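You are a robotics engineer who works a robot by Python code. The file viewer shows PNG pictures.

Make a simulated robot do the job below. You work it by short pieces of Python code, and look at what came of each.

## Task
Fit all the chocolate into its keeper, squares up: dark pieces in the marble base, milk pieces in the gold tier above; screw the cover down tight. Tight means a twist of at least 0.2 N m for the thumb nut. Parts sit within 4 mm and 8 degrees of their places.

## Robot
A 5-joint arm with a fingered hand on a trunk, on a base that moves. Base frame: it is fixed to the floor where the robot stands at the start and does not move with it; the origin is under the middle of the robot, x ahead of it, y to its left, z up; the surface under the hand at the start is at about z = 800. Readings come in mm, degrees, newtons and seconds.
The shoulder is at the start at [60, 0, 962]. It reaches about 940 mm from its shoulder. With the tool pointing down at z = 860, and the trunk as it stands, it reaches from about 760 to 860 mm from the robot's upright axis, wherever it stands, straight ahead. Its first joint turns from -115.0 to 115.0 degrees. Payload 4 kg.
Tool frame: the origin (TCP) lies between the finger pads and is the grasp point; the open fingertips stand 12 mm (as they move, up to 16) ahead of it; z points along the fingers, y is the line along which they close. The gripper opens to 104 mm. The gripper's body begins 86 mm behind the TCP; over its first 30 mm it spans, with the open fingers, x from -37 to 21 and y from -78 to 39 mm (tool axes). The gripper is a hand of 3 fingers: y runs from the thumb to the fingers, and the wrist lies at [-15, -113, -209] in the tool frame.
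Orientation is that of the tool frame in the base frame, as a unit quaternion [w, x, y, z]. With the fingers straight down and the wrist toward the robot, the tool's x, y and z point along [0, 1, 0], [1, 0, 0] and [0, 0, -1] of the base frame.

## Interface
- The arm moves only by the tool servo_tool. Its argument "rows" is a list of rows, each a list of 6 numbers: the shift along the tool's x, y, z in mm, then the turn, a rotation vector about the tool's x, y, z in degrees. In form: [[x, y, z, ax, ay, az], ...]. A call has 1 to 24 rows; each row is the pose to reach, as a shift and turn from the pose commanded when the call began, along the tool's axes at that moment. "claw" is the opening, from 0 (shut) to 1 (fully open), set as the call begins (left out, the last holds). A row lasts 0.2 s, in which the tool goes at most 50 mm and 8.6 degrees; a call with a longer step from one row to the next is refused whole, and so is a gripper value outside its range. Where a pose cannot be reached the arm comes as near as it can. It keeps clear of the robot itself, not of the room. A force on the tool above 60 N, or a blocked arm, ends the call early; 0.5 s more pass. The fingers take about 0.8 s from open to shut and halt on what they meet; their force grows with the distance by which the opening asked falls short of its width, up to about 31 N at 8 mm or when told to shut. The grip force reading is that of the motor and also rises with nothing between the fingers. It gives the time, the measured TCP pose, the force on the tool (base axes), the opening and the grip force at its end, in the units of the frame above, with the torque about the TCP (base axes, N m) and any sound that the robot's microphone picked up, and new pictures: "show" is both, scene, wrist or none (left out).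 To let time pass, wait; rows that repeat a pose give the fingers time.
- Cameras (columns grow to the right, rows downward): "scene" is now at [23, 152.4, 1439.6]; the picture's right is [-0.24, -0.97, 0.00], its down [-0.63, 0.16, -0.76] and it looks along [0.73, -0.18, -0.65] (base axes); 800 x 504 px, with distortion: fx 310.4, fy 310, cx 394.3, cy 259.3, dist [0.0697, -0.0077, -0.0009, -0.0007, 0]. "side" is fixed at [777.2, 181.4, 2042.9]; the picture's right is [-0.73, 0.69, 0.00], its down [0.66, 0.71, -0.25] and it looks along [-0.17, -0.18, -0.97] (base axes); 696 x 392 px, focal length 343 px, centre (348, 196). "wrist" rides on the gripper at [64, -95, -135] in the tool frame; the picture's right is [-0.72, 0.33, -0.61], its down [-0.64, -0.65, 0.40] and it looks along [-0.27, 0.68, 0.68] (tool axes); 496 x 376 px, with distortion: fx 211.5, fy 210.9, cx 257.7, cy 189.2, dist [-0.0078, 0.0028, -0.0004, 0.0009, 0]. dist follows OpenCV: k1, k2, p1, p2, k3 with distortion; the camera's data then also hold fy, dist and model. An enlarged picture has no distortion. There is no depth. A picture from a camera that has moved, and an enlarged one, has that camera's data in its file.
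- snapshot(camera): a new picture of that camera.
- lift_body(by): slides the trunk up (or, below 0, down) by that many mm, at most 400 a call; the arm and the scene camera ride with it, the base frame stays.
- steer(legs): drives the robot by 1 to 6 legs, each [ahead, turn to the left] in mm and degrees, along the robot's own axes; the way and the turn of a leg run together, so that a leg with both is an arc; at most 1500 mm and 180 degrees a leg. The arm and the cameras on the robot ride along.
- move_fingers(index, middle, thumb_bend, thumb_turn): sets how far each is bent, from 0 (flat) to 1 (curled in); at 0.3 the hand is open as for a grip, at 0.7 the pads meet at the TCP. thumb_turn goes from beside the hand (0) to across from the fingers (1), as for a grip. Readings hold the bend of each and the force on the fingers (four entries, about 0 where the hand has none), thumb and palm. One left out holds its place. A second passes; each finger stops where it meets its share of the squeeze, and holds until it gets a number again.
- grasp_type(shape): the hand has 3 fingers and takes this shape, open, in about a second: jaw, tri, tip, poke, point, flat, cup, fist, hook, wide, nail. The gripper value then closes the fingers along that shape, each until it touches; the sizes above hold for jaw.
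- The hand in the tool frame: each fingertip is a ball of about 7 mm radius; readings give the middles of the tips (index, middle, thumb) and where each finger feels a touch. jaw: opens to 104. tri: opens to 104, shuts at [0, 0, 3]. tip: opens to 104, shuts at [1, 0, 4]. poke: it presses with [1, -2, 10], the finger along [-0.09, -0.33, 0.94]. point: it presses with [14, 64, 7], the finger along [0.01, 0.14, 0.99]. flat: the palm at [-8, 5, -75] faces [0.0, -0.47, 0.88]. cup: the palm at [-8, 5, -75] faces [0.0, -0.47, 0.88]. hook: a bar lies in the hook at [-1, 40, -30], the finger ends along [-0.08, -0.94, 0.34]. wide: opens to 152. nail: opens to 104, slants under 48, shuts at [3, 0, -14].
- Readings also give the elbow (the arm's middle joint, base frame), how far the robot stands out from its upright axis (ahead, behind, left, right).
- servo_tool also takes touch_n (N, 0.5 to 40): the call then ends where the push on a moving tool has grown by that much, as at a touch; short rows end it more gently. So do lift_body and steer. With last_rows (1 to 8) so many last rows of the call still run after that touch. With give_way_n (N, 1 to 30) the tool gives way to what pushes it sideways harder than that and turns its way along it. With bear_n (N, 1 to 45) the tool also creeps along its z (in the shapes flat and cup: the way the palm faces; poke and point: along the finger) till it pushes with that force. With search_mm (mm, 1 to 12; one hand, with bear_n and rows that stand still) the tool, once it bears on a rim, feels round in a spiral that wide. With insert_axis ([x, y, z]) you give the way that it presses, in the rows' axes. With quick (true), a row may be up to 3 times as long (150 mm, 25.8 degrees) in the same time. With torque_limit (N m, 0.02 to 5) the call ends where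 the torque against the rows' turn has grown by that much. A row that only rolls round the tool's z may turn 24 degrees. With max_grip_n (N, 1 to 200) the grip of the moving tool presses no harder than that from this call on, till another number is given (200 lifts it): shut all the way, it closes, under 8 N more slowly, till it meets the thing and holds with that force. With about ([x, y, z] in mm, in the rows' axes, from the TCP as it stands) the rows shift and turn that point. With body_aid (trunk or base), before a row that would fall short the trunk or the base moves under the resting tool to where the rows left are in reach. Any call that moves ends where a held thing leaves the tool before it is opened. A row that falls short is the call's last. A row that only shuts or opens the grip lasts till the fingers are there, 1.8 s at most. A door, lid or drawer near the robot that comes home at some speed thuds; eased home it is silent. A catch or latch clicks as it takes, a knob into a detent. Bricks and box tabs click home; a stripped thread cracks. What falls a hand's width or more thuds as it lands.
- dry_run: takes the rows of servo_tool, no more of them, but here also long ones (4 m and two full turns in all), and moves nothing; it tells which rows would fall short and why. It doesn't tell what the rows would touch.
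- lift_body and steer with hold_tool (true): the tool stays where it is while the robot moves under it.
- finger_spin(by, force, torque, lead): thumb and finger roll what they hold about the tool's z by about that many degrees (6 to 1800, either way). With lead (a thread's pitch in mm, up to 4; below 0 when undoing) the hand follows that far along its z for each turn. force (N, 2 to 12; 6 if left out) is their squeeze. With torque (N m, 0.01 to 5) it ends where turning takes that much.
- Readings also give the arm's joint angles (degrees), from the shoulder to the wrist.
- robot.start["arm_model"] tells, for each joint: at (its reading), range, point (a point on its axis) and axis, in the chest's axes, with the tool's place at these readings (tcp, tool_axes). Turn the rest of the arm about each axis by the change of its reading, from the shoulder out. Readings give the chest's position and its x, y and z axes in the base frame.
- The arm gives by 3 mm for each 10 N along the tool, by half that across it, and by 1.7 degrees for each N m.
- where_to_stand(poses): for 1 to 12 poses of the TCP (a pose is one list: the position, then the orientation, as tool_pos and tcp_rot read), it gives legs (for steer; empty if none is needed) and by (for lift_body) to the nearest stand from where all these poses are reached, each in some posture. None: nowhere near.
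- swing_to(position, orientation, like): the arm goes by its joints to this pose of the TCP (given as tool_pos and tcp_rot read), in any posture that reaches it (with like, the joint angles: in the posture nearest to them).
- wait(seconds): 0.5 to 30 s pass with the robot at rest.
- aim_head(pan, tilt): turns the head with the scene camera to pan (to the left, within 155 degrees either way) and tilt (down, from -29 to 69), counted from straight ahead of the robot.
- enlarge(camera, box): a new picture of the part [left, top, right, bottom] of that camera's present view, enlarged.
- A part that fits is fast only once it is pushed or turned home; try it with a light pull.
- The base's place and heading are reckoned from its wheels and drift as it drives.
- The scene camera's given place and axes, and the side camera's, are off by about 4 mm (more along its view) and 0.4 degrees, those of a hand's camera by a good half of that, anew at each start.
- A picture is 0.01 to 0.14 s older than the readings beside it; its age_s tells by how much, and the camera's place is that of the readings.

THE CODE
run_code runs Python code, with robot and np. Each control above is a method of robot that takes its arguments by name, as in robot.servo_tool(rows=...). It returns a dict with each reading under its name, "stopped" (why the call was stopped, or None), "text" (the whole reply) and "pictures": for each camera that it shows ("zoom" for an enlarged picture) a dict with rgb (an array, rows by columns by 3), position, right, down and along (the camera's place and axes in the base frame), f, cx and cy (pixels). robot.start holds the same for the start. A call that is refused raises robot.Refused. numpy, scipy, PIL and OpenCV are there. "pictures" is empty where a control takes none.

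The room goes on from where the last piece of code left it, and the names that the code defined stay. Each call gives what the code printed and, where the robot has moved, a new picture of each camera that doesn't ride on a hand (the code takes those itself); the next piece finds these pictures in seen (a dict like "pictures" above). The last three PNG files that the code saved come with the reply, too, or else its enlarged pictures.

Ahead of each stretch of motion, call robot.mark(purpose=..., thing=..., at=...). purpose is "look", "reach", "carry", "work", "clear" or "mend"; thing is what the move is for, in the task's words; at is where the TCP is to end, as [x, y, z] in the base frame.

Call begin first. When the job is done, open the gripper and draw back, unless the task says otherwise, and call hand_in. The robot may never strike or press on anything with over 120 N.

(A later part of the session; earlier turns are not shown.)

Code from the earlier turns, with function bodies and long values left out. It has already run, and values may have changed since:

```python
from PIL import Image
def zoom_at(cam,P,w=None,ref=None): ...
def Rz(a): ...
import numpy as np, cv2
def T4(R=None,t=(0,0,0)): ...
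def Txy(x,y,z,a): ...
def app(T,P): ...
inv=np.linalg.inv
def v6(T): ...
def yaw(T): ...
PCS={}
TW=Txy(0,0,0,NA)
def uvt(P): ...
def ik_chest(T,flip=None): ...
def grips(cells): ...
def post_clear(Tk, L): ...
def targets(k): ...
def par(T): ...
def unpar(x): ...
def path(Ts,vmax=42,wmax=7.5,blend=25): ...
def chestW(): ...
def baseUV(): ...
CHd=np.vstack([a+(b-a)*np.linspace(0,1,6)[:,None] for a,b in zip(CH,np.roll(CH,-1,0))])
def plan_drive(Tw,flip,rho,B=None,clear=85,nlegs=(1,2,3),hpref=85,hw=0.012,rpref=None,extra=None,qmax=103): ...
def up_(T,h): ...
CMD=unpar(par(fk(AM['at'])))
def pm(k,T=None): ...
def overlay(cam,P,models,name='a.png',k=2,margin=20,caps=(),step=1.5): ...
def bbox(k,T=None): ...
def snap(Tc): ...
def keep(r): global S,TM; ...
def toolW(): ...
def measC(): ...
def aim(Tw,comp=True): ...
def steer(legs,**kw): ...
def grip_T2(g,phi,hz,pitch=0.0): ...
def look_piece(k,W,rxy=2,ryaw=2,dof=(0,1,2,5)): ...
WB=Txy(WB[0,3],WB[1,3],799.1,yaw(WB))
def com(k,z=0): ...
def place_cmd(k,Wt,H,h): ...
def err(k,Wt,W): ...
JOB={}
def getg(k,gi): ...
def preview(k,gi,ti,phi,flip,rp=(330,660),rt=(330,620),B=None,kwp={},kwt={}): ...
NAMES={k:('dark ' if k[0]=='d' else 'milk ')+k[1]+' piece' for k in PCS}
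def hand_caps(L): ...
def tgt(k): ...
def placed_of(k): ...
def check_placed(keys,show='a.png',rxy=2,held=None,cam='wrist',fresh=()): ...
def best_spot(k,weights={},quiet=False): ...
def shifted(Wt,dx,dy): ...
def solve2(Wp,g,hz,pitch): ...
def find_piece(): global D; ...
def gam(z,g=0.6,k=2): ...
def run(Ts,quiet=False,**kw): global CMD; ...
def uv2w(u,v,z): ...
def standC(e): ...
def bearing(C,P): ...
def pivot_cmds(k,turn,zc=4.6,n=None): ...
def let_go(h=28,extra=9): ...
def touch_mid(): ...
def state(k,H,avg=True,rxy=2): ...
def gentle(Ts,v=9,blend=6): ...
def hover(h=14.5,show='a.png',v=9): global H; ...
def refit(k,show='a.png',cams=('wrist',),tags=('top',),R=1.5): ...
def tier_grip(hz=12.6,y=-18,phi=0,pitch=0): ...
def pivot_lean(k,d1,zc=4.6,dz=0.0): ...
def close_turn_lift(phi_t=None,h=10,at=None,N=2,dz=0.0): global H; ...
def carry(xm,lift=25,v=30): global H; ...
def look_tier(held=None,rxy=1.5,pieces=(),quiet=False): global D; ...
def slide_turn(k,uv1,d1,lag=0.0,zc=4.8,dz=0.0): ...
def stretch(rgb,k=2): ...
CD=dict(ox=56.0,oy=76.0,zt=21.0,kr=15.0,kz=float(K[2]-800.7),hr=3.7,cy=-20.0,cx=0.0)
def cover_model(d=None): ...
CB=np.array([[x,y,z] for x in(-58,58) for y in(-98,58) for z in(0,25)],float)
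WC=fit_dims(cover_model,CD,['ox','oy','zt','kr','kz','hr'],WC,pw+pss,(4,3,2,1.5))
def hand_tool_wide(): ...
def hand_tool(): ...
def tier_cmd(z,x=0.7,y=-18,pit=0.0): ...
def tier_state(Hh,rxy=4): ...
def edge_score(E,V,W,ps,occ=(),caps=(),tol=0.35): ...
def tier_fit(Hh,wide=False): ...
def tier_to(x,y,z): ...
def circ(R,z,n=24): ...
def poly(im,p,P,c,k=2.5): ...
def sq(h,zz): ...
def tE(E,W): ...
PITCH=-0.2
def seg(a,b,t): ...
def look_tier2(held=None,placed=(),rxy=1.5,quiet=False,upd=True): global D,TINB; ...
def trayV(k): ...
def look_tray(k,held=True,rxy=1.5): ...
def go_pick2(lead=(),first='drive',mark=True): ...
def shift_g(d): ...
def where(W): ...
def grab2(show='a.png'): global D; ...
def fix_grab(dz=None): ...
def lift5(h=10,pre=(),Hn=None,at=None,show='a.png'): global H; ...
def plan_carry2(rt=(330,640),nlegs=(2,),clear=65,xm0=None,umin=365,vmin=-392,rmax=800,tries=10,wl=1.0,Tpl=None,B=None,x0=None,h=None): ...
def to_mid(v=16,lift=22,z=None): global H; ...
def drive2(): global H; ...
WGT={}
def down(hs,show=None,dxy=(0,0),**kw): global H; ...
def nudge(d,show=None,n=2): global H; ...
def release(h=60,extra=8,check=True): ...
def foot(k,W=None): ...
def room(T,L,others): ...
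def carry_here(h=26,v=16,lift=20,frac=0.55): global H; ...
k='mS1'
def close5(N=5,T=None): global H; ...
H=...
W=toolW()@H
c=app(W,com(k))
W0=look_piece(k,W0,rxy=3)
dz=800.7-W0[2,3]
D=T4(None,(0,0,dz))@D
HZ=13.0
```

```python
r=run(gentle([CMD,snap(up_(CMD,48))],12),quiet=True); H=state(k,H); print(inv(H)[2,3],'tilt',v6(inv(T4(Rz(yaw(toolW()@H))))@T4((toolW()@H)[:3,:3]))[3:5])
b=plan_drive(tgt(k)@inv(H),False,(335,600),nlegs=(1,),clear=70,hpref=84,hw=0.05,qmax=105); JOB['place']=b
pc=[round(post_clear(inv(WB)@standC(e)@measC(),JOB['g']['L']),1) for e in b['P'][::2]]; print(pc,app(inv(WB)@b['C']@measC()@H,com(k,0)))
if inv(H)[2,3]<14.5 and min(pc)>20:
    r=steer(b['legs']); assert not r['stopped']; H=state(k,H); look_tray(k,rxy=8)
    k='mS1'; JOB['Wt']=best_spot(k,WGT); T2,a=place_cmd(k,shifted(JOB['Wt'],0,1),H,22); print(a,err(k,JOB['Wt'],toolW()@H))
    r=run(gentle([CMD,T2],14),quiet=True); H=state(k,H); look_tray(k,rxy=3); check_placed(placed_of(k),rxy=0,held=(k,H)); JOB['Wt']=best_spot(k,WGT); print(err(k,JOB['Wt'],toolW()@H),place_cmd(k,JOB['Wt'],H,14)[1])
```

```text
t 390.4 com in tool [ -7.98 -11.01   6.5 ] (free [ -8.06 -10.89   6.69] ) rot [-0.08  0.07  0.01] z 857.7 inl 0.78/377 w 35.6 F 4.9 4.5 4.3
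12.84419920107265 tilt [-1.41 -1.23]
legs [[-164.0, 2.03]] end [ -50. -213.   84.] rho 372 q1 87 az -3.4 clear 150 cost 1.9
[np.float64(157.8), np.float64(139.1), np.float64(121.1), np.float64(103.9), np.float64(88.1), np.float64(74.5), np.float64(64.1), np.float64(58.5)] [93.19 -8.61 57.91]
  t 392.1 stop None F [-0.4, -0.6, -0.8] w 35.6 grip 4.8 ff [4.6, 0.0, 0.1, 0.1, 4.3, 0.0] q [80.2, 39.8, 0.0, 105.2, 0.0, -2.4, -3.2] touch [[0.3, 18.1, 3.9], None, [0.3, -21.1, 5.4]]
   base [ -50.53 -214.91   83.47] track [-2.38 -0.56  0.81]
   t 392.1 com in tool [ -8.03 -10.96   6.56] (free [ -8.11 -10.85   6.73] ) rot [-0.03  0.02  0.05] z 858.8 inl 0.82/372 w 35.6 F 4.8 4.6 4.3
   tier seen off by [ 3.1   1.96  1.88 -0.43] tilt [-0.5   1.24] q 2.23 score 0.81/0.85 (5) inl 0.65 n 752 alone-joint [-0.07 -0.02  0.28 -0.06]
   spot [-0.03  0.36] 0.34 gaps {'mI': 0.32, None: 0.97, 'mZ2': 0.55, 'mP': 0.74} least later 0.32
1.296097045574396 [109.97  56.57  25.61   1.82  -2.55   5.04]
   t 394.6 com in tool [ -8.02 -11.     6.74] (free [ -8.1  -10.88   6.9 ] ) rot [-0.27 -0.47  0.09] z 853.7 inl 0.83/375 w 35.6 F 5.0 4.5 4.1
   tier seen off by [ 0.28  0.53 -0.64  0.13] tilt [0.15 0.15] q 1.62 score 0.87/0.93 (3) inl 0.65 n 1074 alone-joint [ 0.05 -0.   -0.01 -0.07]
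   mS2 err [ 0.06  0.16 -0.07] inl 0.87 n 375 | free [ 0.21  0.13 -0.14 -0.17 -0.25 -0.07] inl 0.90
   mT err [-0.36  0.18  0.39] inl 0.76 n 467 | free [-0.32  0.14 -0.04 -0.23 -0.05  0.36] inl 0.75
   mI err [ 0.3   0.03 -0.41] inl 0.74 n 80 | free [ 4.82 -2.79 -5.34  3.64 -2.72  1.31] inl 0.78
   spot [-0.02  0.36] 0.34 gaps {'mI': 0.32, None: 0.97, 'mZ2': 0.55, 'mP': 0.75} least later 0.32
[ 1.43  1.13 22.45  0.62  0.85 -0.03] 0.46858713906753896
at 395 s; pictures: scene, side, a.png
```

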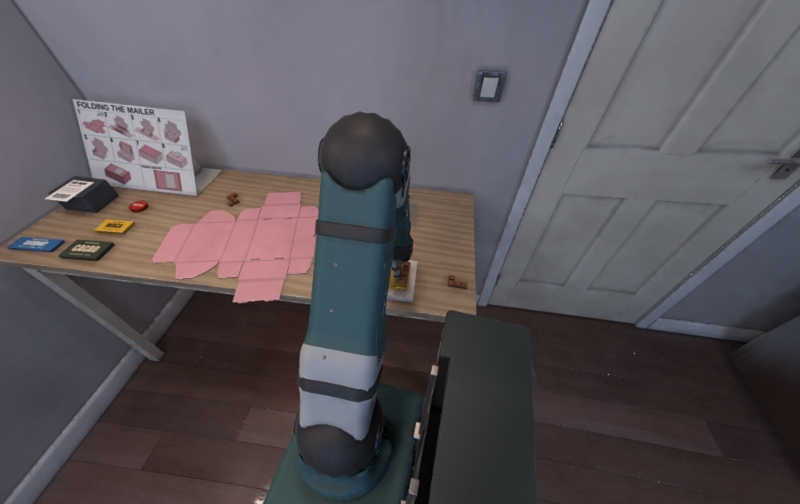

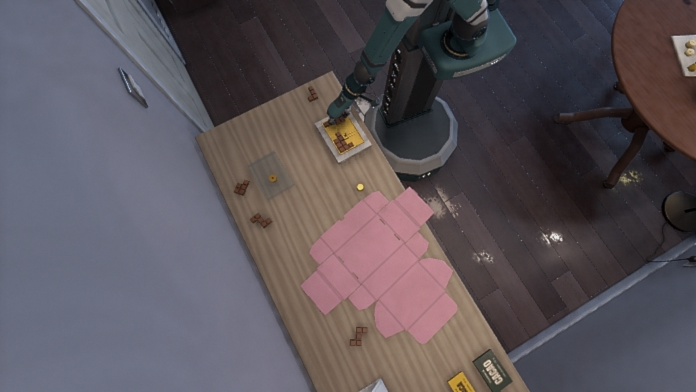

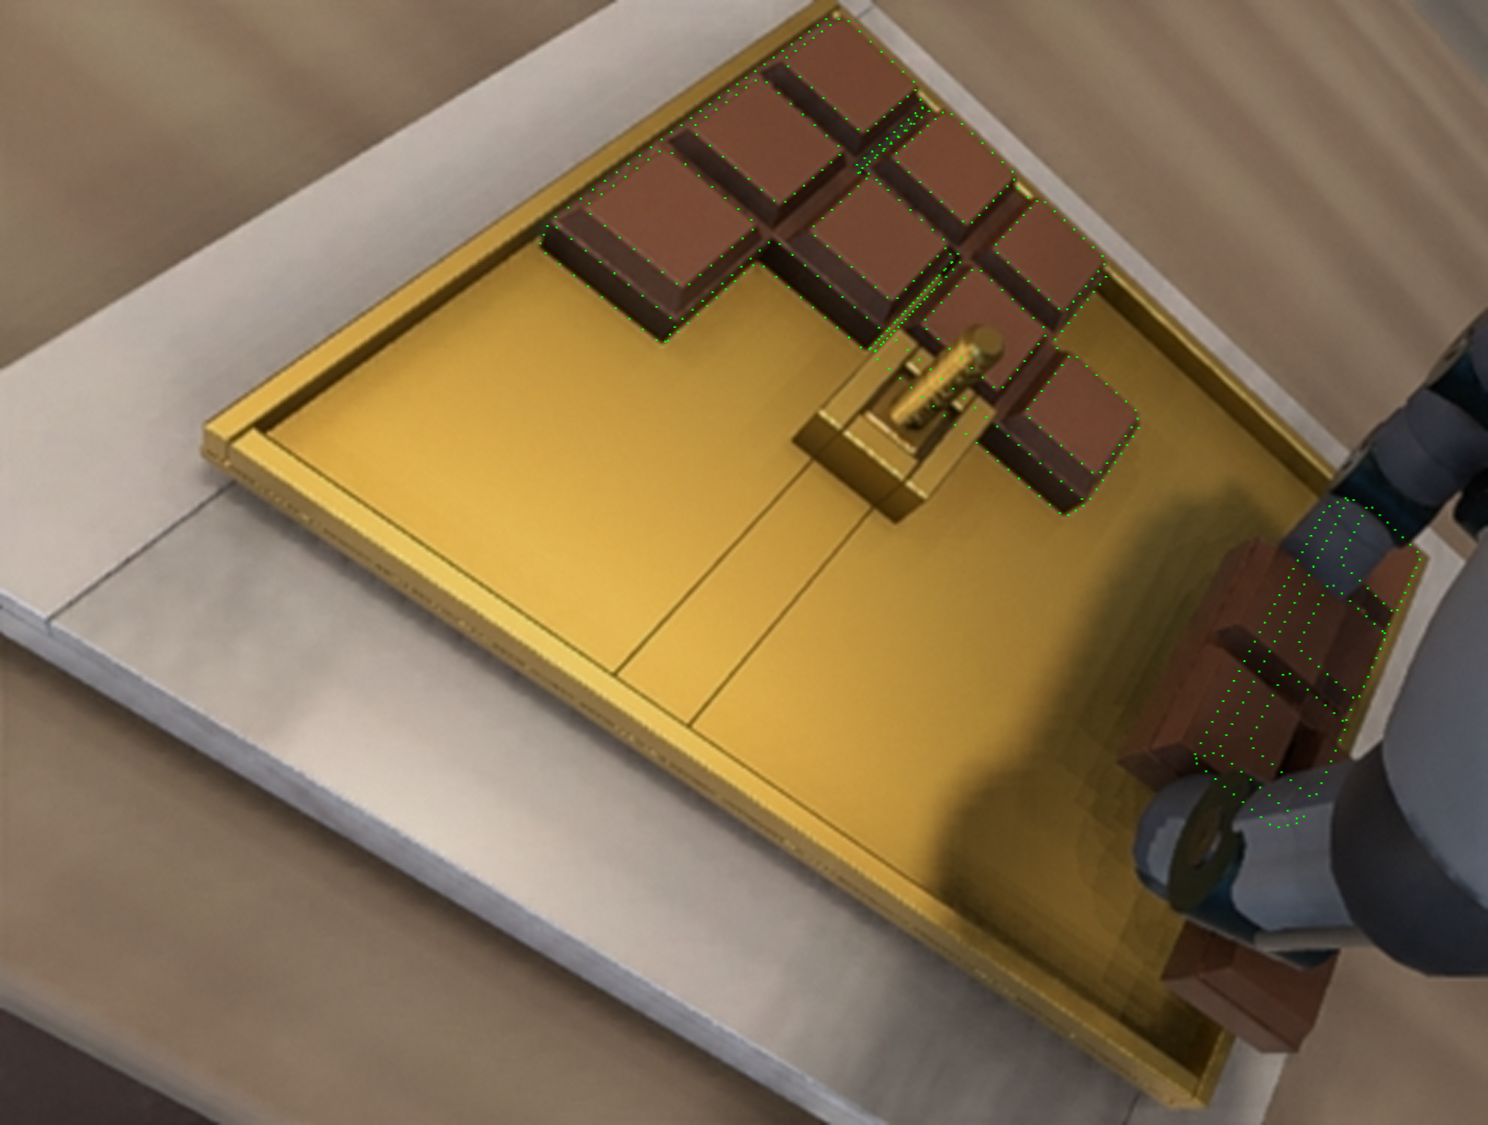

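```python
JOB['Wt']=shifted(tgt(k),0.05,-0.1)
e=down([21.5,19,15,11.5,9.3,8.7],None,dxy=(0,2))
if abs(e[0])<0.6 and e[1]>1: e=down([8,6.2,4,2,1,0.8],'a.png',dxy=(0,1.8),touch_n=2.5)
```

```text
t 396.0 stop None F [-0.1, 0.3, -0.2] w 35.6 grip 5.1 ff [4.5, 0.0, 0.0, 0.0, 4.0, 0.0] q [86.2, 31.3, 0.0, 126.9, 0.0, -13.9, -4.2] touch [[-0.1, 18.5, 4.3], None, [0.0, -20.5, 5.3]]
   track err (world) [-2.59 -0.96 -1.07] [-0.2  -0.39 -0.42]
   t 396.0 com in tool [ -8.14 -10.89   6.98] (free [ -8.09 -10.95   6.89] ) rot [-0.23 -0.87  0.23] z 841.4 inl 0.90/372 w 35.6 F 5.1 4.5 4.0
   tier seen off by [-0.97  1.72  0.05  0.06] tilt [0.07 0.41] q 0.00 score 0.87/0.85 (1) inl 0.63 n 1018 alone-joint [-0.17 -0.12  0.37 -0.05]
   err [-0.29  2.26  8.17  1.38 -0.4   0.15] tcp over bottom 13.0
  t 397.4 stop None F [1.0, -0.5, 0.5] w 35.6 grip 4.7 ff [4.4, 0.0, 0.0, 0.0, 4.1, 0.0] q [86.3, 32.5, 0.0, 126.6, 0.0, -14.8, -3.9] touch [[0.1, 17.4, 4.0], None, [-0.4, -20.8, 5.5]]
   track err (world) [-2.12 -3.75 -0.44] [-0.58 -0.32 -0.17]
   t 397.4 com in tool [ -8.34 -10.5    7.23] (free [ -8.64 -10.11   7.89] ) rot [-0.27  0.97  0.16] z 834.1 inl 0.82/366 w 35.6 F 4.7 4.4 4.1
   tier seen off by [ 0.88 -2.03 -0.42  0.03] tilt [0.19 0.05] q 0.00 score 0.83/0.93 (5) inl 0.61 n 1093 alone-joint [ 0.06 -0.02  0.05  0.01]
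   err [ 0.52  0.69  1.66  0.45 -0.4  -0.11] tcp over bottom 13.5
at 397 s; pictures: scene, side, a.png
```

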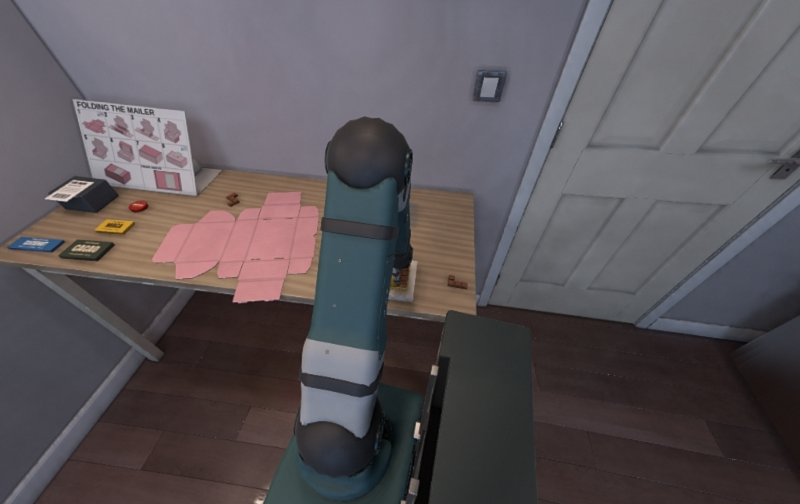

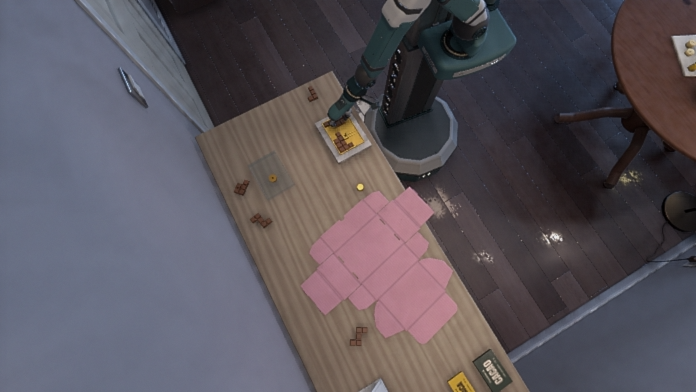

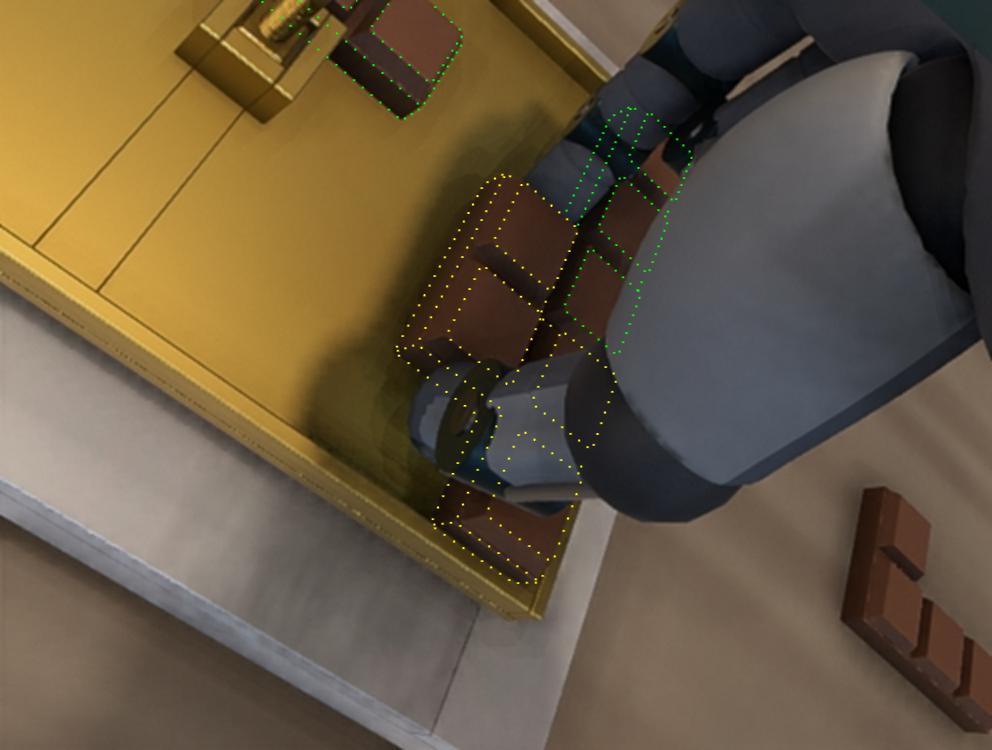

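```python
e=nudge([-0.4,-1.2,-1.3],'a.png',n=3)
```

```text
t 398.1 com in tool [ -8.26 -10.9    7.02] (free [ -8.25 -10.92   7.01] ) rot [ 0.09 -0.59 -0.1 ] z 833.9 inl 0.79/370 w 35.6 F 5.2 6.0 4.2
   tier seen off by [-0.4  -0.03  1.02 -0.18] tilt [0.15 0.51] q 0.00 score 0.82/0.83 (5) inl 0.60 n 1014 alone-joint [-0.35 -0.26  0.72 -0.  ]
   err [-0.11 -0.14 -0.5   0.82 -0.64 -0.1 ] F [0.39, 0.58, 0.9] [[0.2, 18.9, 6.2], None, [0.2, -21.2, 4.9]]
at 398 s; pictures: scene, side, a.png
```

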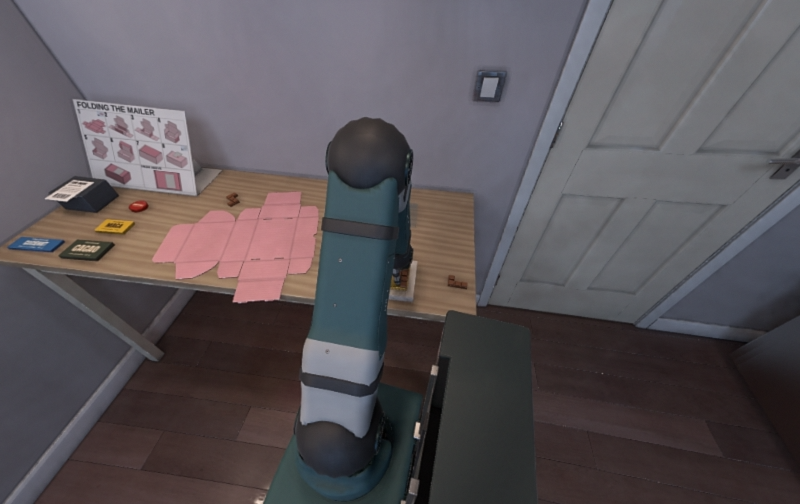

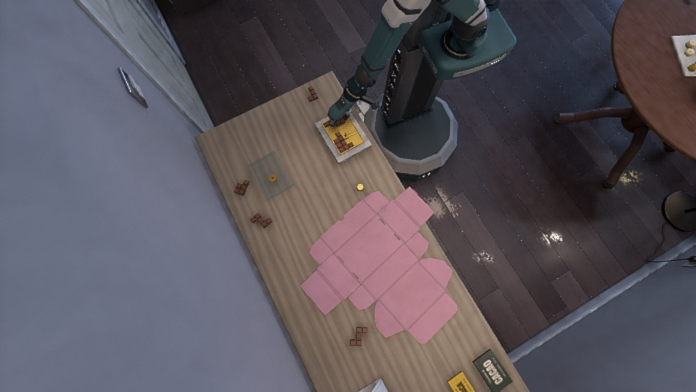

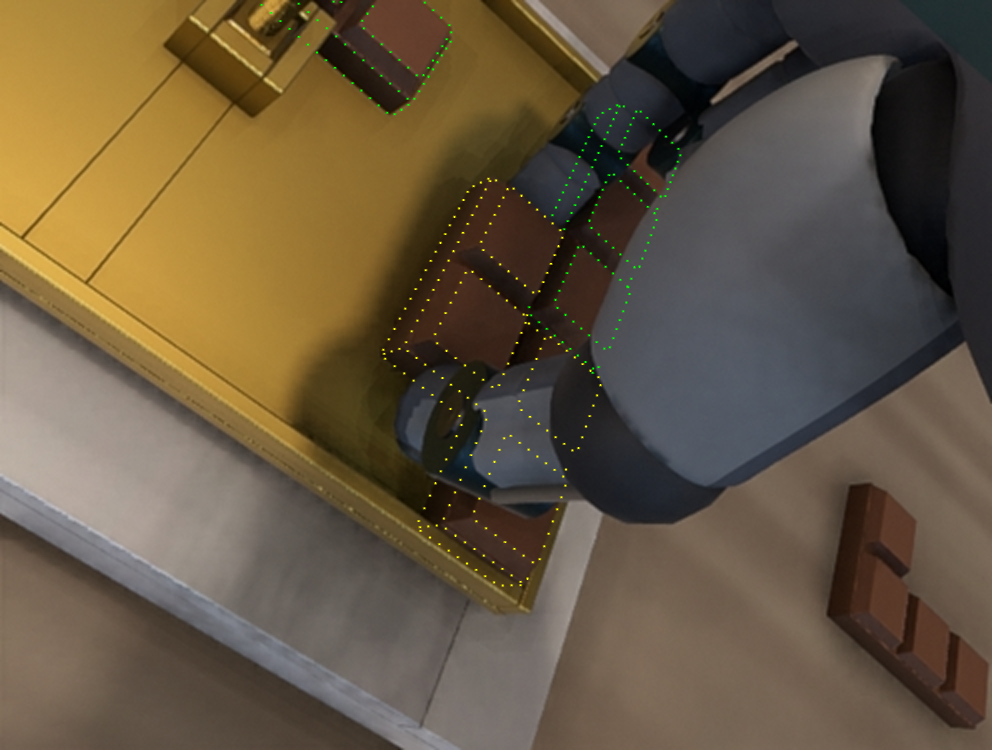

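```python
release(h=55,extra=7)
for gi,g in enumerate(grips(PCS['mZ1']['cells'])): print(gi,g['kind'],g['a'],g['b'],round(g['L']),round(g['off'],1))
def options(k):
    for ti,T in enumerate(targets(k)):
        for gi in range(len(grips(PCS[k]['cells']))):
            g=getg(k,gi); a=app(T,np.r_[g['a'],0]); b=app(T,np.r_[g['b'],0]); d=TW[:3,:3].T@(PCS[k]['T'][:3,:3]@np.r_[g['b']-g['a'],0]); t=np.degrees(np.arctan2(*(b-a)[1::-1]))
            if -50<t<115: print(k,'ti',ti,'gi',gi,g['kind'],'L %.0f off %.0f'%(g['L'],g['off']),a[:2].round(0),b[:2].round(0),'place dir %.0f pick dir %.0f'%(t+1.2,np.degrees(np.arctan2(d[1],d[0]))))
for kk in ('mZ1','mP','mL','mZ2'): options(kk)
```

```text
t 400.5 stop None F [0.1, 0.2, -0.5] w 44.0 grip 0.0 ff [0.1, 0.1, 0.0, 0.0, 0.0, 0.0] q [86.4, 24.0, 0.0, 127.4, 0.0, -7.2, -3.9] touch None
   track err (world) [-1.78 -1.96 -1.48] [-0.5  -0.13 -0.02]
   tier seen off by [ 1.39  1.2  -1.19 -0.08] tilt [0.36 0.06] q 0.00 score 0.83/0.93 (5) inl 0.64 n 1233 alone-joint [-0.01 -0.06  0.24 -0.03]
   mS2 err [ 0.03  0.11 -0.03] inl 0.87 n 381 | free [ 0.34  0.04 -0.34 -0.3  -0.47 -0.03] inl 0.91
   mT err [-0.42  0.12  0.38] inl 0.71 n 468 | free [-0.14  0.08 -0.5  -0.42  0.04  0.31] inl 0.74
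   mI err [ 0.34 -0.12 -0.76] inl 0.64 n 294 | free [-2.56  1.48  4.12 -0.59  1.25 -1.19] inl 0.83
   mS1 err [-0.6  -0.37 -0.08] inl 0.88 n 384 | free [-0.41 -0.48 -0.44  0.36 -0.1   0.03] inl 0.89
0 flat [-34.7 -20. ] [ -5.3 -20. ] 29 0.0
1 flat [ -5.3 -20. ] [-34.7 -20. ] 29 0.0
2 flat [-20.  -54.7] [-20.   14.7] 69 0.0
3 flat [-20.   14.7] [-20.  -54.7] 69 0.0
mZ1 ti 0 gi 0 flat L 34 off 0 [-38.   0.] [-4.  0.] place dir 1 pick dir -30
mZ1 ti 0 gi 2 flat L 74 off 0 [-20. -38.] [-20.  36.] place dir 91 pick dir 60
mZ1 ti 1 gi 1 flat L 34 off 0 [-38.   0.] [-4. -0.] place dir 1 pick dir 150
mZ1 ti 1 gi 3 flat L 74 off 0 [-20. -38.] [-20.  36.] place dir 91 pick dir -120
mP ti 0 gi 1 flat L 54 off 10 [ 22. -78.] [ 22. -24.] place dir 91 pick dir -138
mP ti 0 gi 3 flat L 74 off 4 [ 36. -78.] [36. -4.] place dir 91 pick dir -138
mP ti 0 gi 4 flat L 54 off 0 [  2. -44.] [ 56. -44.] place dir 1 pick dir 132
mL ti 0 gi 0 flat L 54 off 11 [-58.  36.] [-4. 36.] place dir 1 pick dir -2
mL ti 0 gi 2 flat L 34 off 3 [-58.  22.] [-24.  22.] place dir 1 pick dir -2
mL ti 0 gi 4 flat L 74 off 1 [-36. -18.] [-36.  56.] place dir 91 pick dir 88
mZ2 ti 0 gi 0 flat L 34 off 0 [-20. -58.] [-20. -24.] place dir 91 pick dir 11
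mZ2 ti 0 gi 3 flat L 74 off 0 [-58. -40.] [ 16. -40.] place dir 1 pick dir -79
mZ2 ti 1 gi 1 flat L 34 off 0 [-20. -58.] [-20. -24.] place dir 91 pick dir -169
mZ2 ti 1 gi 2 flat L 74 off 0 [-58. -40.] [ 16. -40.] place dir 1 pick dir 101
at 401 s; pictures: scene, side, a.png
```

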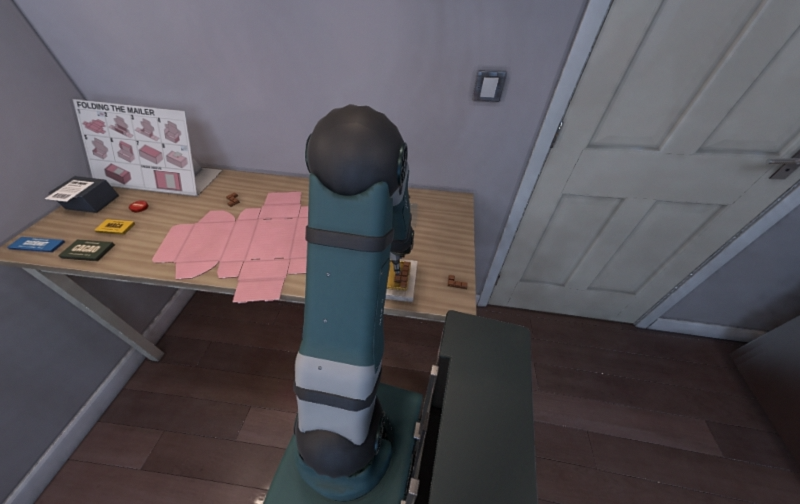

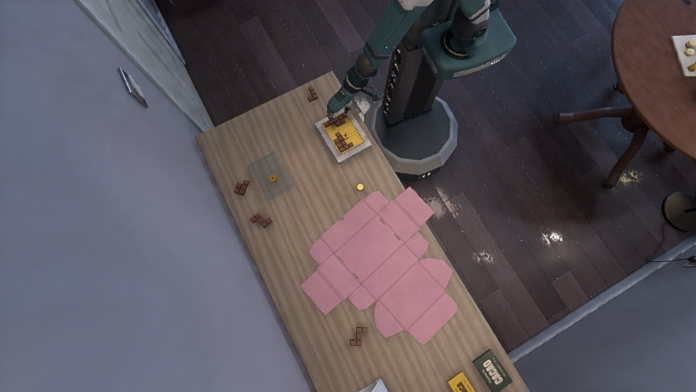

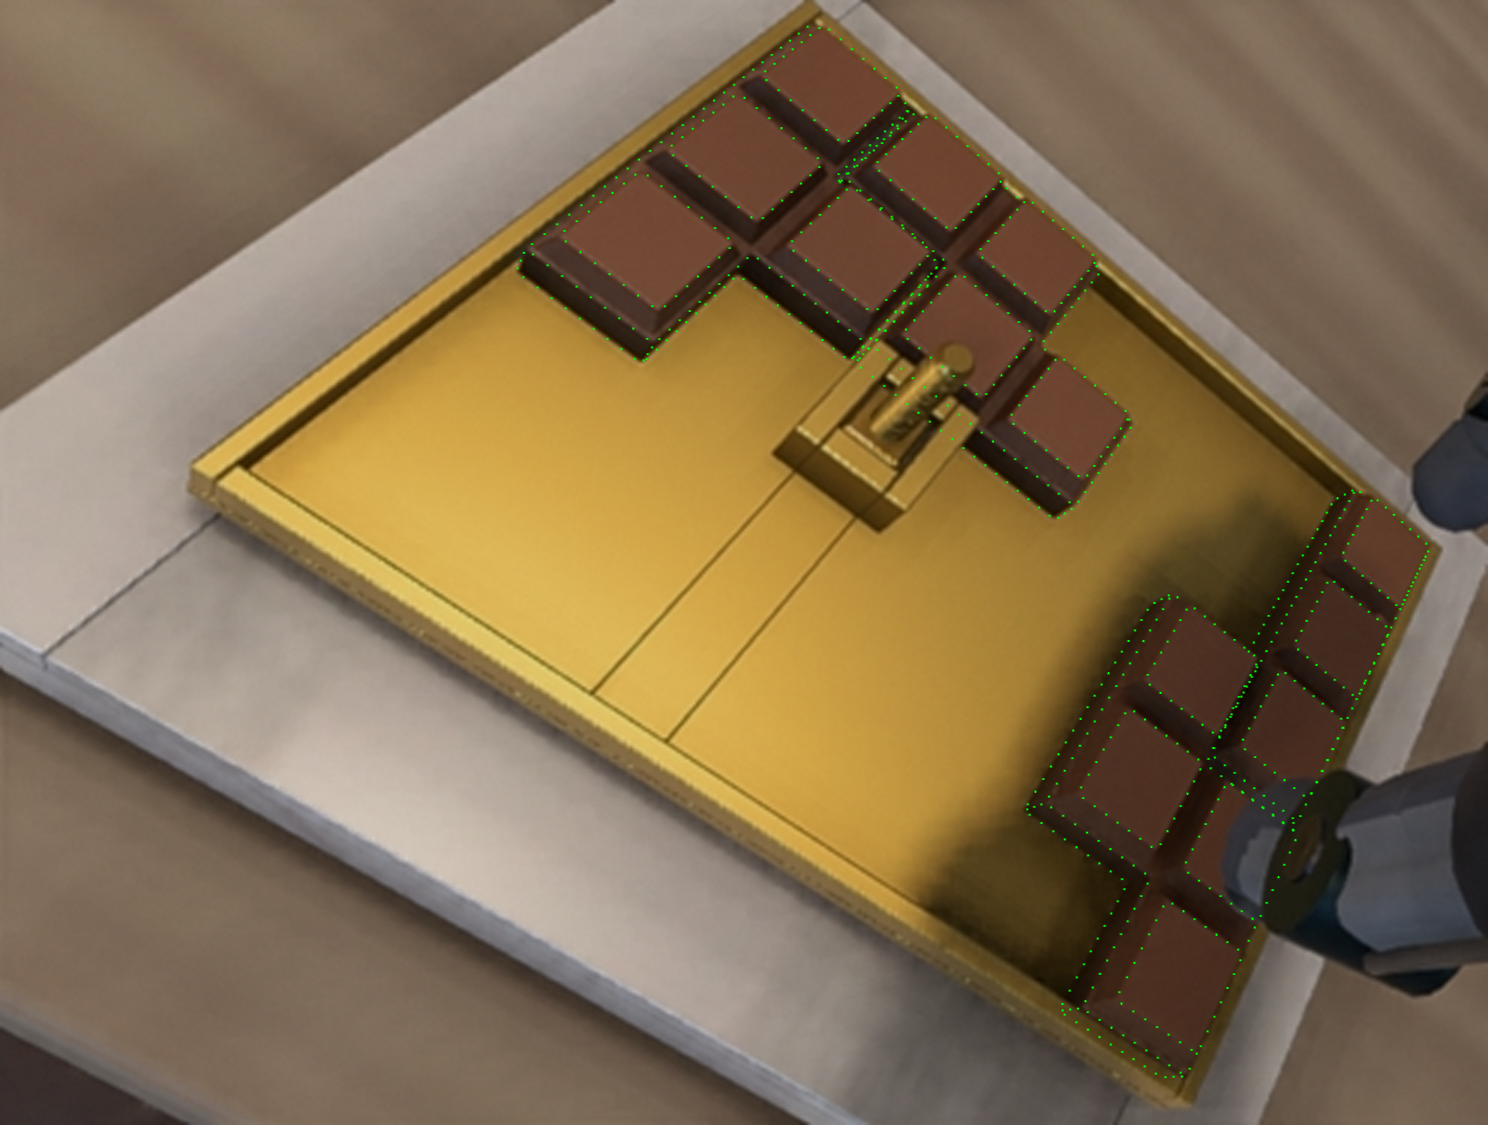

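```python
HZ=13.0
print(CHd.round(0)[::6].tolist())
for gi,g in enumerate(grips(PCS['mP']['cells'])):
    d=TW[:3,:3].T@(PCS['mP']['T'][:3,:3]@np.r_[g['b']-g['a'],0]); print(gi,g['kind'],g['a'],g['b'],round(g['L']),round(g['off'],1),'dir %.0f'%np.degrees(np.arctan2(d[1],d[0])))
g=getg('mP',2)
for phi in (-28,-32,-36,-40):
    print(phi); a=plan_drive(PCS['mP']['T']@grip_T2(g,phi,HZ,PITCH),False,(330,700),nlegs=(1,2),clear=60,hpref=70,hw=0.002)
    if a: T=snap(inv(a['C'])@PCS['mP']['T']@grip_T2(g,phi,HZ,PITCH)); print('    ',par(T),ik_chest(T)[0],ik_chest(up_(T,60))[0])
g=getg('mZ1',2)
for phi in (-18,-20,-23):
    print(phi); a=plan_drive(PCS['mZ1']['T']@grip_T2(g,phi,HZ,PITCH),False,(330,700),nlegs=(1,2),clear=60,hpref=90,hw=0.002)
    if a: T=snap(inv(a['C'])@PCS['mZ1']['T']@grip_T2(g,phi,HZ,PITCH)); print('    ',par(T),ik_chest(T)[0],ik_chest(up_(T,60))[0],post_clear(targets('mZ1')[0]@grip_T2(g,phi,HZ,PITCH),g['L']+8))
```

```text
[[175.0, -90.0], [155.0, -125.0], [-155.0, -125.0], [-155.0, 125.0], [-120.0, 205.0], [155.0, 205.0], [175.0, 170.0]]
0 flat [-34.7   2. ] [14.7  2. ] 49 10.0 dir 42
1 flat [14.7  2. ] [-34.7   2. ] 49 10.0 dir -138
2 flat [-54.7  16. ] [14.7 16. ] 69 4.0 dir 42
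3 flat [14.7 16. ] [-54.7  16. ] 69 4.0 dir -138
4 flat [-16.  -14.7] [-16.   34.7] 49 0.0 dir 132
5 flat [-16.   34.7] [-16.  -14.7] 49 0.0 dir -48
-28
legs [[-246.6, -18.8], [185.8, -26.72]] end [  -2. -312.   38.] rho 700 q1 28 az 10.7 clear 85 cost 4.9
     [ 845.55  -28.36 -299.09  134.66  -41.17] None None
-32
legs [[-173.6, -18.19], [145.3, -21.32]] end [ -13. -268.   44.] rho 700 q1 37 az 7.5 clear 102 cost 4.4
     [ 853.38  -37.73 -299.09  132.46  -45.77] None None
-36
legs [[21.0, -62.65]] end [ -39. -204.   21.] rho 700 q1 17 az 4.6 clear 143 cost 3.8
     [ 861.55  -17.58 -299.09  130.08  -50.05] None None
-40
legs [[38.6, -38.13]] end [ -35. -186.   46.] rho 700 q1 44 az 2.1 clear 145 cost 2.6
     [ 869.87  -44.75 -299.09  127.56  -54.03] None None
-18
legs [[240.6, -40.86]] end [55. -9. 43.] rho 700 q1 5 az 37.7 clear 92 cost 3.3
     [ 828.9    -5.41 -299.09  139.22  -28.15] None None 11.16153369787202
-20
legs [[248.8, -31.29]] end [40.  8. 53.] rho 700 q1 17 az 35.6 clear 106 cost 2.9
     [ 831.78  -17.2  -299.09  138.43  -30.93] None None 12.21219365695336
-23
legs [[268.4, -19.16]] end [22. 37. 65.] rho 700 q1 32 az 32.7 clear 106 cost 2.6
     [ 836.57  -32.48 -299.09  137.13  -34.94] None None 13.77650318973846
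at 401 s; pictures: none, as the robot has not moved
```

```python
def tryp(k,gi,phi,rho,B=None,nlegs=(1,2),clear=60,hpref=80,hw=0.002):
    g=getg(k,gi); Tw=PCS[k]['T']@grip_T2(g,phi,HZ,PITCH); a=plan_drive(Tw,False,(330,rho),B=B,nlegs=nlegs,clear=clear,hpref=hpref,hw=hw)
    if a: T=snap(inv(a['C'])@Tw); print('    phi',phi,par(T).round(0),ik_chest(T)[0],ik_chest(up_(T,60))[0] is not None)
    return a
for phi in (-30,-34,-38): tryp('mP',2,phi,640)
for phi in (-19,-22): tryp('mZ1',2,phi,665,B=np.array([60,-180,45.]))
```

```text
legs [[-82.0, -41.33], [135.4, -41.2]] end [  36. -242.    1.] rho 640 q1 -8 az 9.0 clear 60 cost 6.5
    phi -30 [ 789.    7. -299.  134.  -43.] [ -7.83  72.37   0.    53.6    0.     7.61 -43.5 ] True
legs [[-183.0, -25.39], [215.2, -21.64]] end [  35. -234.   37.] rho 640 q1 31 az 6.0 clear 64 cost 5.0
    phi -34 [ 797.  -32. -299.  131.  -48.] [ 30.67  73.2    0.    53.13   0.     4.96 -47.93] True
legs [[-129.2, -24.1], [186.4, -18.28]] end [  27. -198.   42.] rho 640 q1 38 az 3.3 clear 83 cost 4.6
    phi -38 [ 806.  -39. -299.  129.  -52.] [ 37.97  74.17   0.    52.54   0.     2.13 -52.06] True
legs [[-112.1, 35.79], [299.8, -13.59]] end [92.  9. 67.] rho 665 q1 31 az 36.7 clear 60 cost 5.0
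    phi -19 [ 795.  -31. -299.  139.  -30.] [ 30.41  77.26   0.    41.06   0.    20.52 -29.55] True
legs [[10.5, 26.79], [229.0, 16.19]] end [106.  54.  88.] rho 639 q1 54 az 33.6 clear 60 cost 4.4
    phi -22 [ 774.  -55. -299.  138.  -34.] [ 54.22  70.82   0.    54.81   0.    11.95 -33.61] True
at 401 s; pictures: none, as the robot has not moved
```

```python
print(CD)
def cover_room(T,L):
    out=[]; Tc=inv(WC)@T
    for a,b,r in hand_caps(L)+[((64,-95,-135),(0,-80,-160),22),((-5,20,-70),(-10,-50,-130),40)]:
        P=app(Tc,np.linspace(a,b,9).astype(float)); d1=np.linalg.norm(np.maximum(np.abs(P-[0,-20,11.9])-[57.83,77.85,11.9],0),axis=1); d2=np.hypot(np.maximum(np.hypot(P[:,0],P[:,1])-13.9,0),np.maximum(P[:,2]-33.7,0))
        out.append(min(d1.min(),d2.min())-r)
    return np.round(out,1)
g=getg('mP',2)
for phi in (-30,-34,-38):
    for ex in (11,6,0): print(phi,ex,cover_room(PCS['mP']['T']@grip_T2(g,phi,HZ+0.5,PITCH),g['L']+ex))
print([uvt(app(WC,[sx*57.83,-20+sy*77.85,0])).round(0).tolist() for sx in(-1,1) for sy in(-1,1)])
overlay('side',np.vstack([bbox('mP'),bbox('mZ2'),app(WC,CB)]),[(*pm(k,PCS[k]['T']),(0,255,0)) for k in ('mP','mZ2')],'a.png',margin=8,k=1.7,step=3);
```

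```text
{'ox': 57.834456456946526, 'oy': 77.8467846168207, 'zt': 23.7713147216366, 'kr': 13.904001733869844, 'kz': 33.742613364238615, 'hr': 3.4686179396120744, 'cy': -20.0, 'cx': 0.0}
-30 11 [79.8 70.3 59.3  3.7  2.6 17.9 24.1 44.7 45.9 66.6 47.7 32.1]
-30 6 [77.9 69.4 59.2  5.6  4.6 18.2 24.2 44.7 45.9 66.6 47.7 32.1]
-30 0 [75.6 68.3 59.   7.9  6.9 18.5 24.3 44.7 45.9 66.6 47.7 32.1]
-34 11 [79.9 68.4 55.3  3.1  2.1 15.8 21.5 42.2 44.2 65.2 41.3 28.2]
-34 6 [77.9 67.5 55.2  5.1  4.  16.  21.6 42.2 44.2 65.2 41.3 28.2]
-34 0 [75.6 66.4 55.1  7.4  6.1 16.3 21.6 42.2 44.2 65.2 41.3 28.2]
-38 11 [79.9 66.7 50.9  2.6  1.5 13.6 18.7 39.6 42.4 63.7 34.4 24.2]
-38 6 [78.  65.7 50.9  4.6  3.3 13.8 18.8 39.6 42.4 63.7 34.4 24.2]
-38 0 [75.7 64.6 50.9  6.9  5.3 14.1 18.8 39.6 42.4 63.7 34.4 24.2]
[[711.0, -197.0], [704.0, -41.0], [827.0, -191.0], [819.0, -36.0]]
at 401 s; pictures: a.png
```

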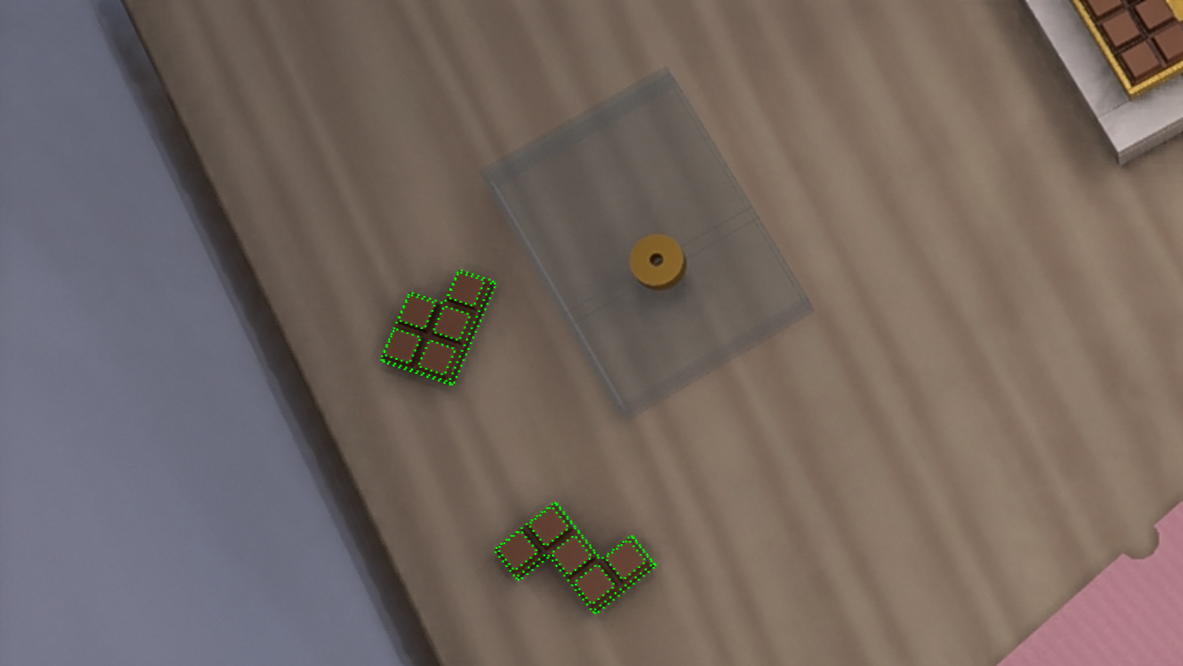

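```python
aP=tryp('mP',2,-35,640,clear=60)
aZ=tryp('mZ1',2,-20,660,B=aP['end'],clear=60)
g=getg('mZ1',2); G=grip_T2(g,-20,HZ,PITCH); JOB.update(k='mZ1',ti=0,g=g)
bZ=plan_carry2(rt=(330,640),nlegs=(2,3),Tpl=WB@targets('mZ1')[0]@G,B=aZ['end'],x0=par(snap(inv(aZ['C'])@PCS['mZ1']['T']@G)),clear=62)
print(bearing(bZ['C'],uv2w(700,-290,0)),bearing(bZ['C'],uv2w(640,-290,0)))
```

```text
legs [[-168.9, -25.08], [207.5, -20.79]] end [  33. -225.   38.] rho 640 q1 33 az 5.3 clear 69 cost 4.9
    phi -35 [ 799.  -34. -299.  131.  -49.] [ 32.52  73.43   0.    52.99   0.     4.27 -48.99] True
legs [[21.3, 22.93], [238.1, 27.79]] end [108.  19.  89.] rho 660 q1 53 az 35.6 clear 60 cost 4.5
    phi -20 [ 792.  -53. -299.  138.  -31.] [ 52.99  75.84   0.    44.1    0.    18.49 -30.93] True
legs [[-22.8, -1.36], [-83.1, -22.36], [-823.4, 60.09]] end [ 157. -867.  125.] rho 640 q1 58 az 66.9 clear 62 cost 8.0 xm [747. -56.] from [ 792.  -53. -299.  138.  -31.] to [ 768.  -59. -218.  138.  -31.]
   track [755. 538.] [[736.0, 485.0], [738.0, 477.0], [741.0, 469.0], [743.0, 461.0], [745.0, 452.0], [758.0, 423.0], [790.0, 350.0], [816.0, 274.0], [835.0, 196.0], [847.0, 116.0], [774.0, 92.0], [662.0, 73.0], [556.0, 30.0], [463.0, -35.0], [387.0, -119.0]] [ 429. -110.]
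(np.float64(42.428774503739334), np.float64(782.3645644003057)) (np.float64(45.568057137641595), np.float64(739.1868223773666))
at 401 s; pictures: none, as the robot has not moved
```

```python
k='mP'; g=getg(k,2); HZ=13.3
JOB.update(k=k,g=g,ti=0,phi=-35,pick=aP,Tpre=snap(inv(aP['C'])@up_(PCS[k]['T']@grip_T2(g,-35,HZ,PITCH),58)))
robot.mark(purpose='reach',thing=NAMES[k],at=[float(x) for x in (inv(D)@PCS[k]['T']@grip_T2(g,-35,HZ,PITCH))[:3,3]])
r=steer(aP['legs']); assert not r['stopped']
x0=par(CMD); x=par(JOB['Tpre']); xm=x0*0.25+x*0.75; xm[2]=x0[2]+4; Ts=path([CMD,unpar(xm),JOB['Tpre']]); C=chestW()
print(min(post_clear(inv(WB)@C@T,g['L']) for T in Ts),min(cover_room(C@T,g['L']+8).min() for T in Ts))
r=run(Ts,claw=(g['L']-15.2+7)/103.5); assert not r['stopped']; find_piece(); print(par(snap(aim(JOB['Tgoal']))))
```

```text
t 403.7 stop None F [0.3, 0.2, -0.3] w 44.0 grip 0.1 ff [0.1, 0.1, 0.0, 0.0, 0.0, 0.1] q [86.4, 23.9, 0.0, 127.5, 0.0, -7.1, -4.0] touch None
   base [  35.25 -224.86   38.18] track [-2.07 -1.33  0.44]
340.5230095838857 40.9
  t 407.6 stop None F [0.4, 0.1, 0.9] w 65.9 grip 0.1 ff [0.1, 0.0, 0.0, 0.1, 0.0, 0.0] q [32.4, 65.6, 0.0, 59.1, 0.0, 6.0, -49.4] touch None
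   track err (world) [-2.89  2.85 -2.04] [-0.12 -0.18 -0.29]
   mP moved [ 2.27  2.19 -1.11] rot [0.   0.   0.25] q 1.98 inl 0.78 n 417
   mP moved [-0.12  0.01  0.15] rot [0. 0. 0.] q 0.00 inl 0.89 n 419
   phi -34.8 [ 32.66  73.9    0.    51.51   0.     5.45 -48.73]
[ 802.56  -33.84 -296.9   130.85  -48.73]
at 408 s; pictures: scene, side, a.png
```

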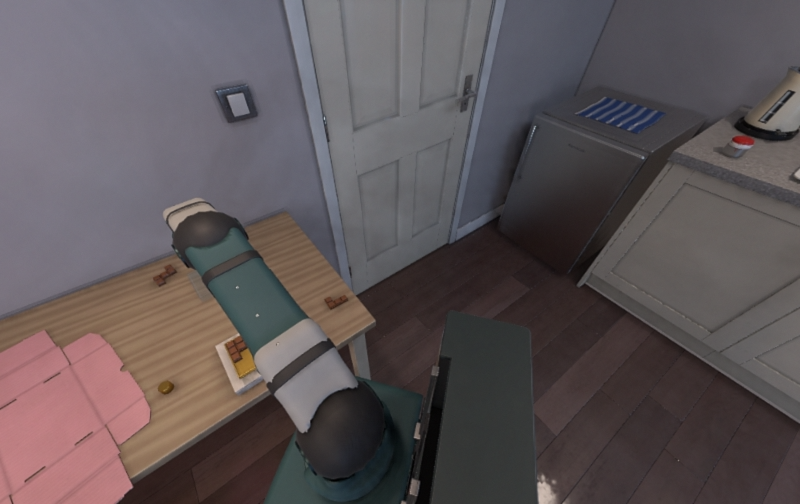

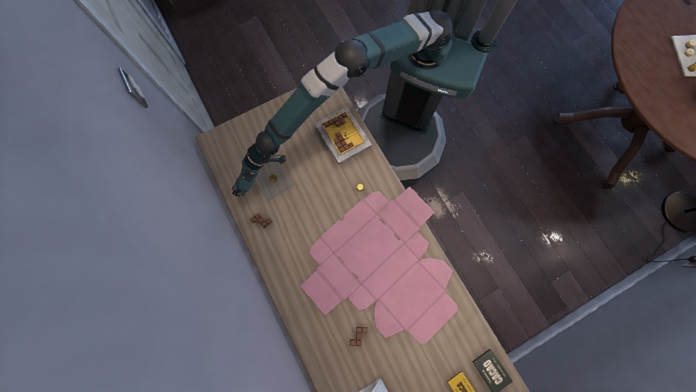

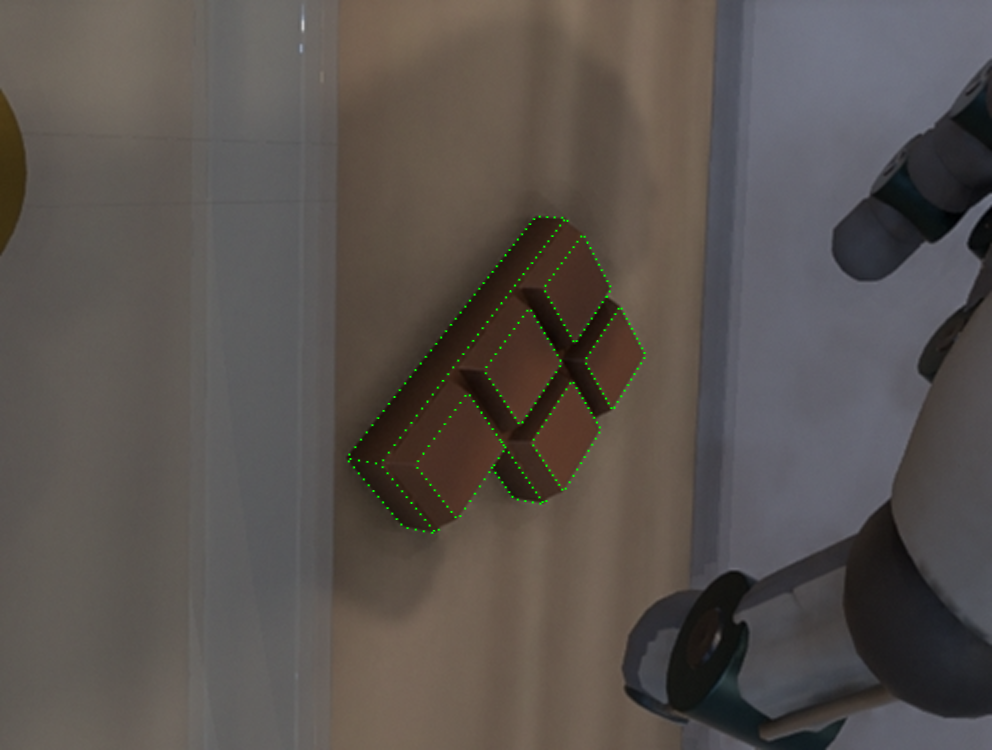

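```python
def grab3(h1=14,bias=0.0,hend=0.0,show='a.png'):
    k=JOB['k']; Tg=JOB['Tgoal']; b_=T4(None,(0,bias,0))
    r=run(path([CMD,snap(aim(up_(Tg@b_,32))),snap(aim(up_(Tg@b_,h1)))],vmax=20,blend=10),quiet=True); assert not r['stopped']
    W=look_piece(k,PCS[k]['T']); where(W); JOB['phi'],Tg=solve2(W,JOB['g'],HZ,PITCH)
    r=run([snap(aim(up_(Tg,h))) for h in (h1-1.5,h1*0.72,h1*0.45,3.6,2.2,2.0)],quiet=True); assert not r['stopped']
    W=look_piece(k,W); e=where(W); JOB['phi'],Tg=solve2(W,JOB['g'],HZ,PITCH)
    if e[2]>hend+0.5: r=run([snap(aim(up_(Tg,h))) for h in (hend+e[2]*0.3,hend,hend)],quiet=True); W=look_piece(k,W); e=where(W)
    JOB['W']=W; print(S.get('touch'),S['finger forces'])
    if show: Image.fromarray(gam(zoom_at('wrist',(inv(D)@toolW())[:3,3],200),0.8)).save(show)
    return e
e=grab3(bias=1.0)
```

```text
mP moved [ 0.39  0.37 -1.9 ] rot [0.   0.   0.32] q 1.73 inl 0.74 n 412
   tcp off (along, across, up) [ 0.07  0.25 13.88] rot [ 0.22 -0.08  0.02] F [0.1, -0.3, -1.1]
   mP moved [-0.65 -1.01  0.83] rot [0.   0.   0.02] q 1.85 inl 0.64 n 398
   tcp off (along, across, up) [0.77 0.47 2.18] rot [0.11 0.11 0.04] F [0.7, 0.5, 0.2]
   mP moved [-0.87  0.63 -0.82] rot [ 0.    0.   -0.04] q 1.97 inl 0.64 n 395
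   tcp off (along, across, up) [ 0.3  -0.24 -0.3 ] rot [-0.03  0.19 -0.05] F [0.2, 0.7, -0.3]
None [0.1, 0.1, 0.1, 0.0, 0.0, 0.1]
at 411 s; pictures: scene, side, a.png
```

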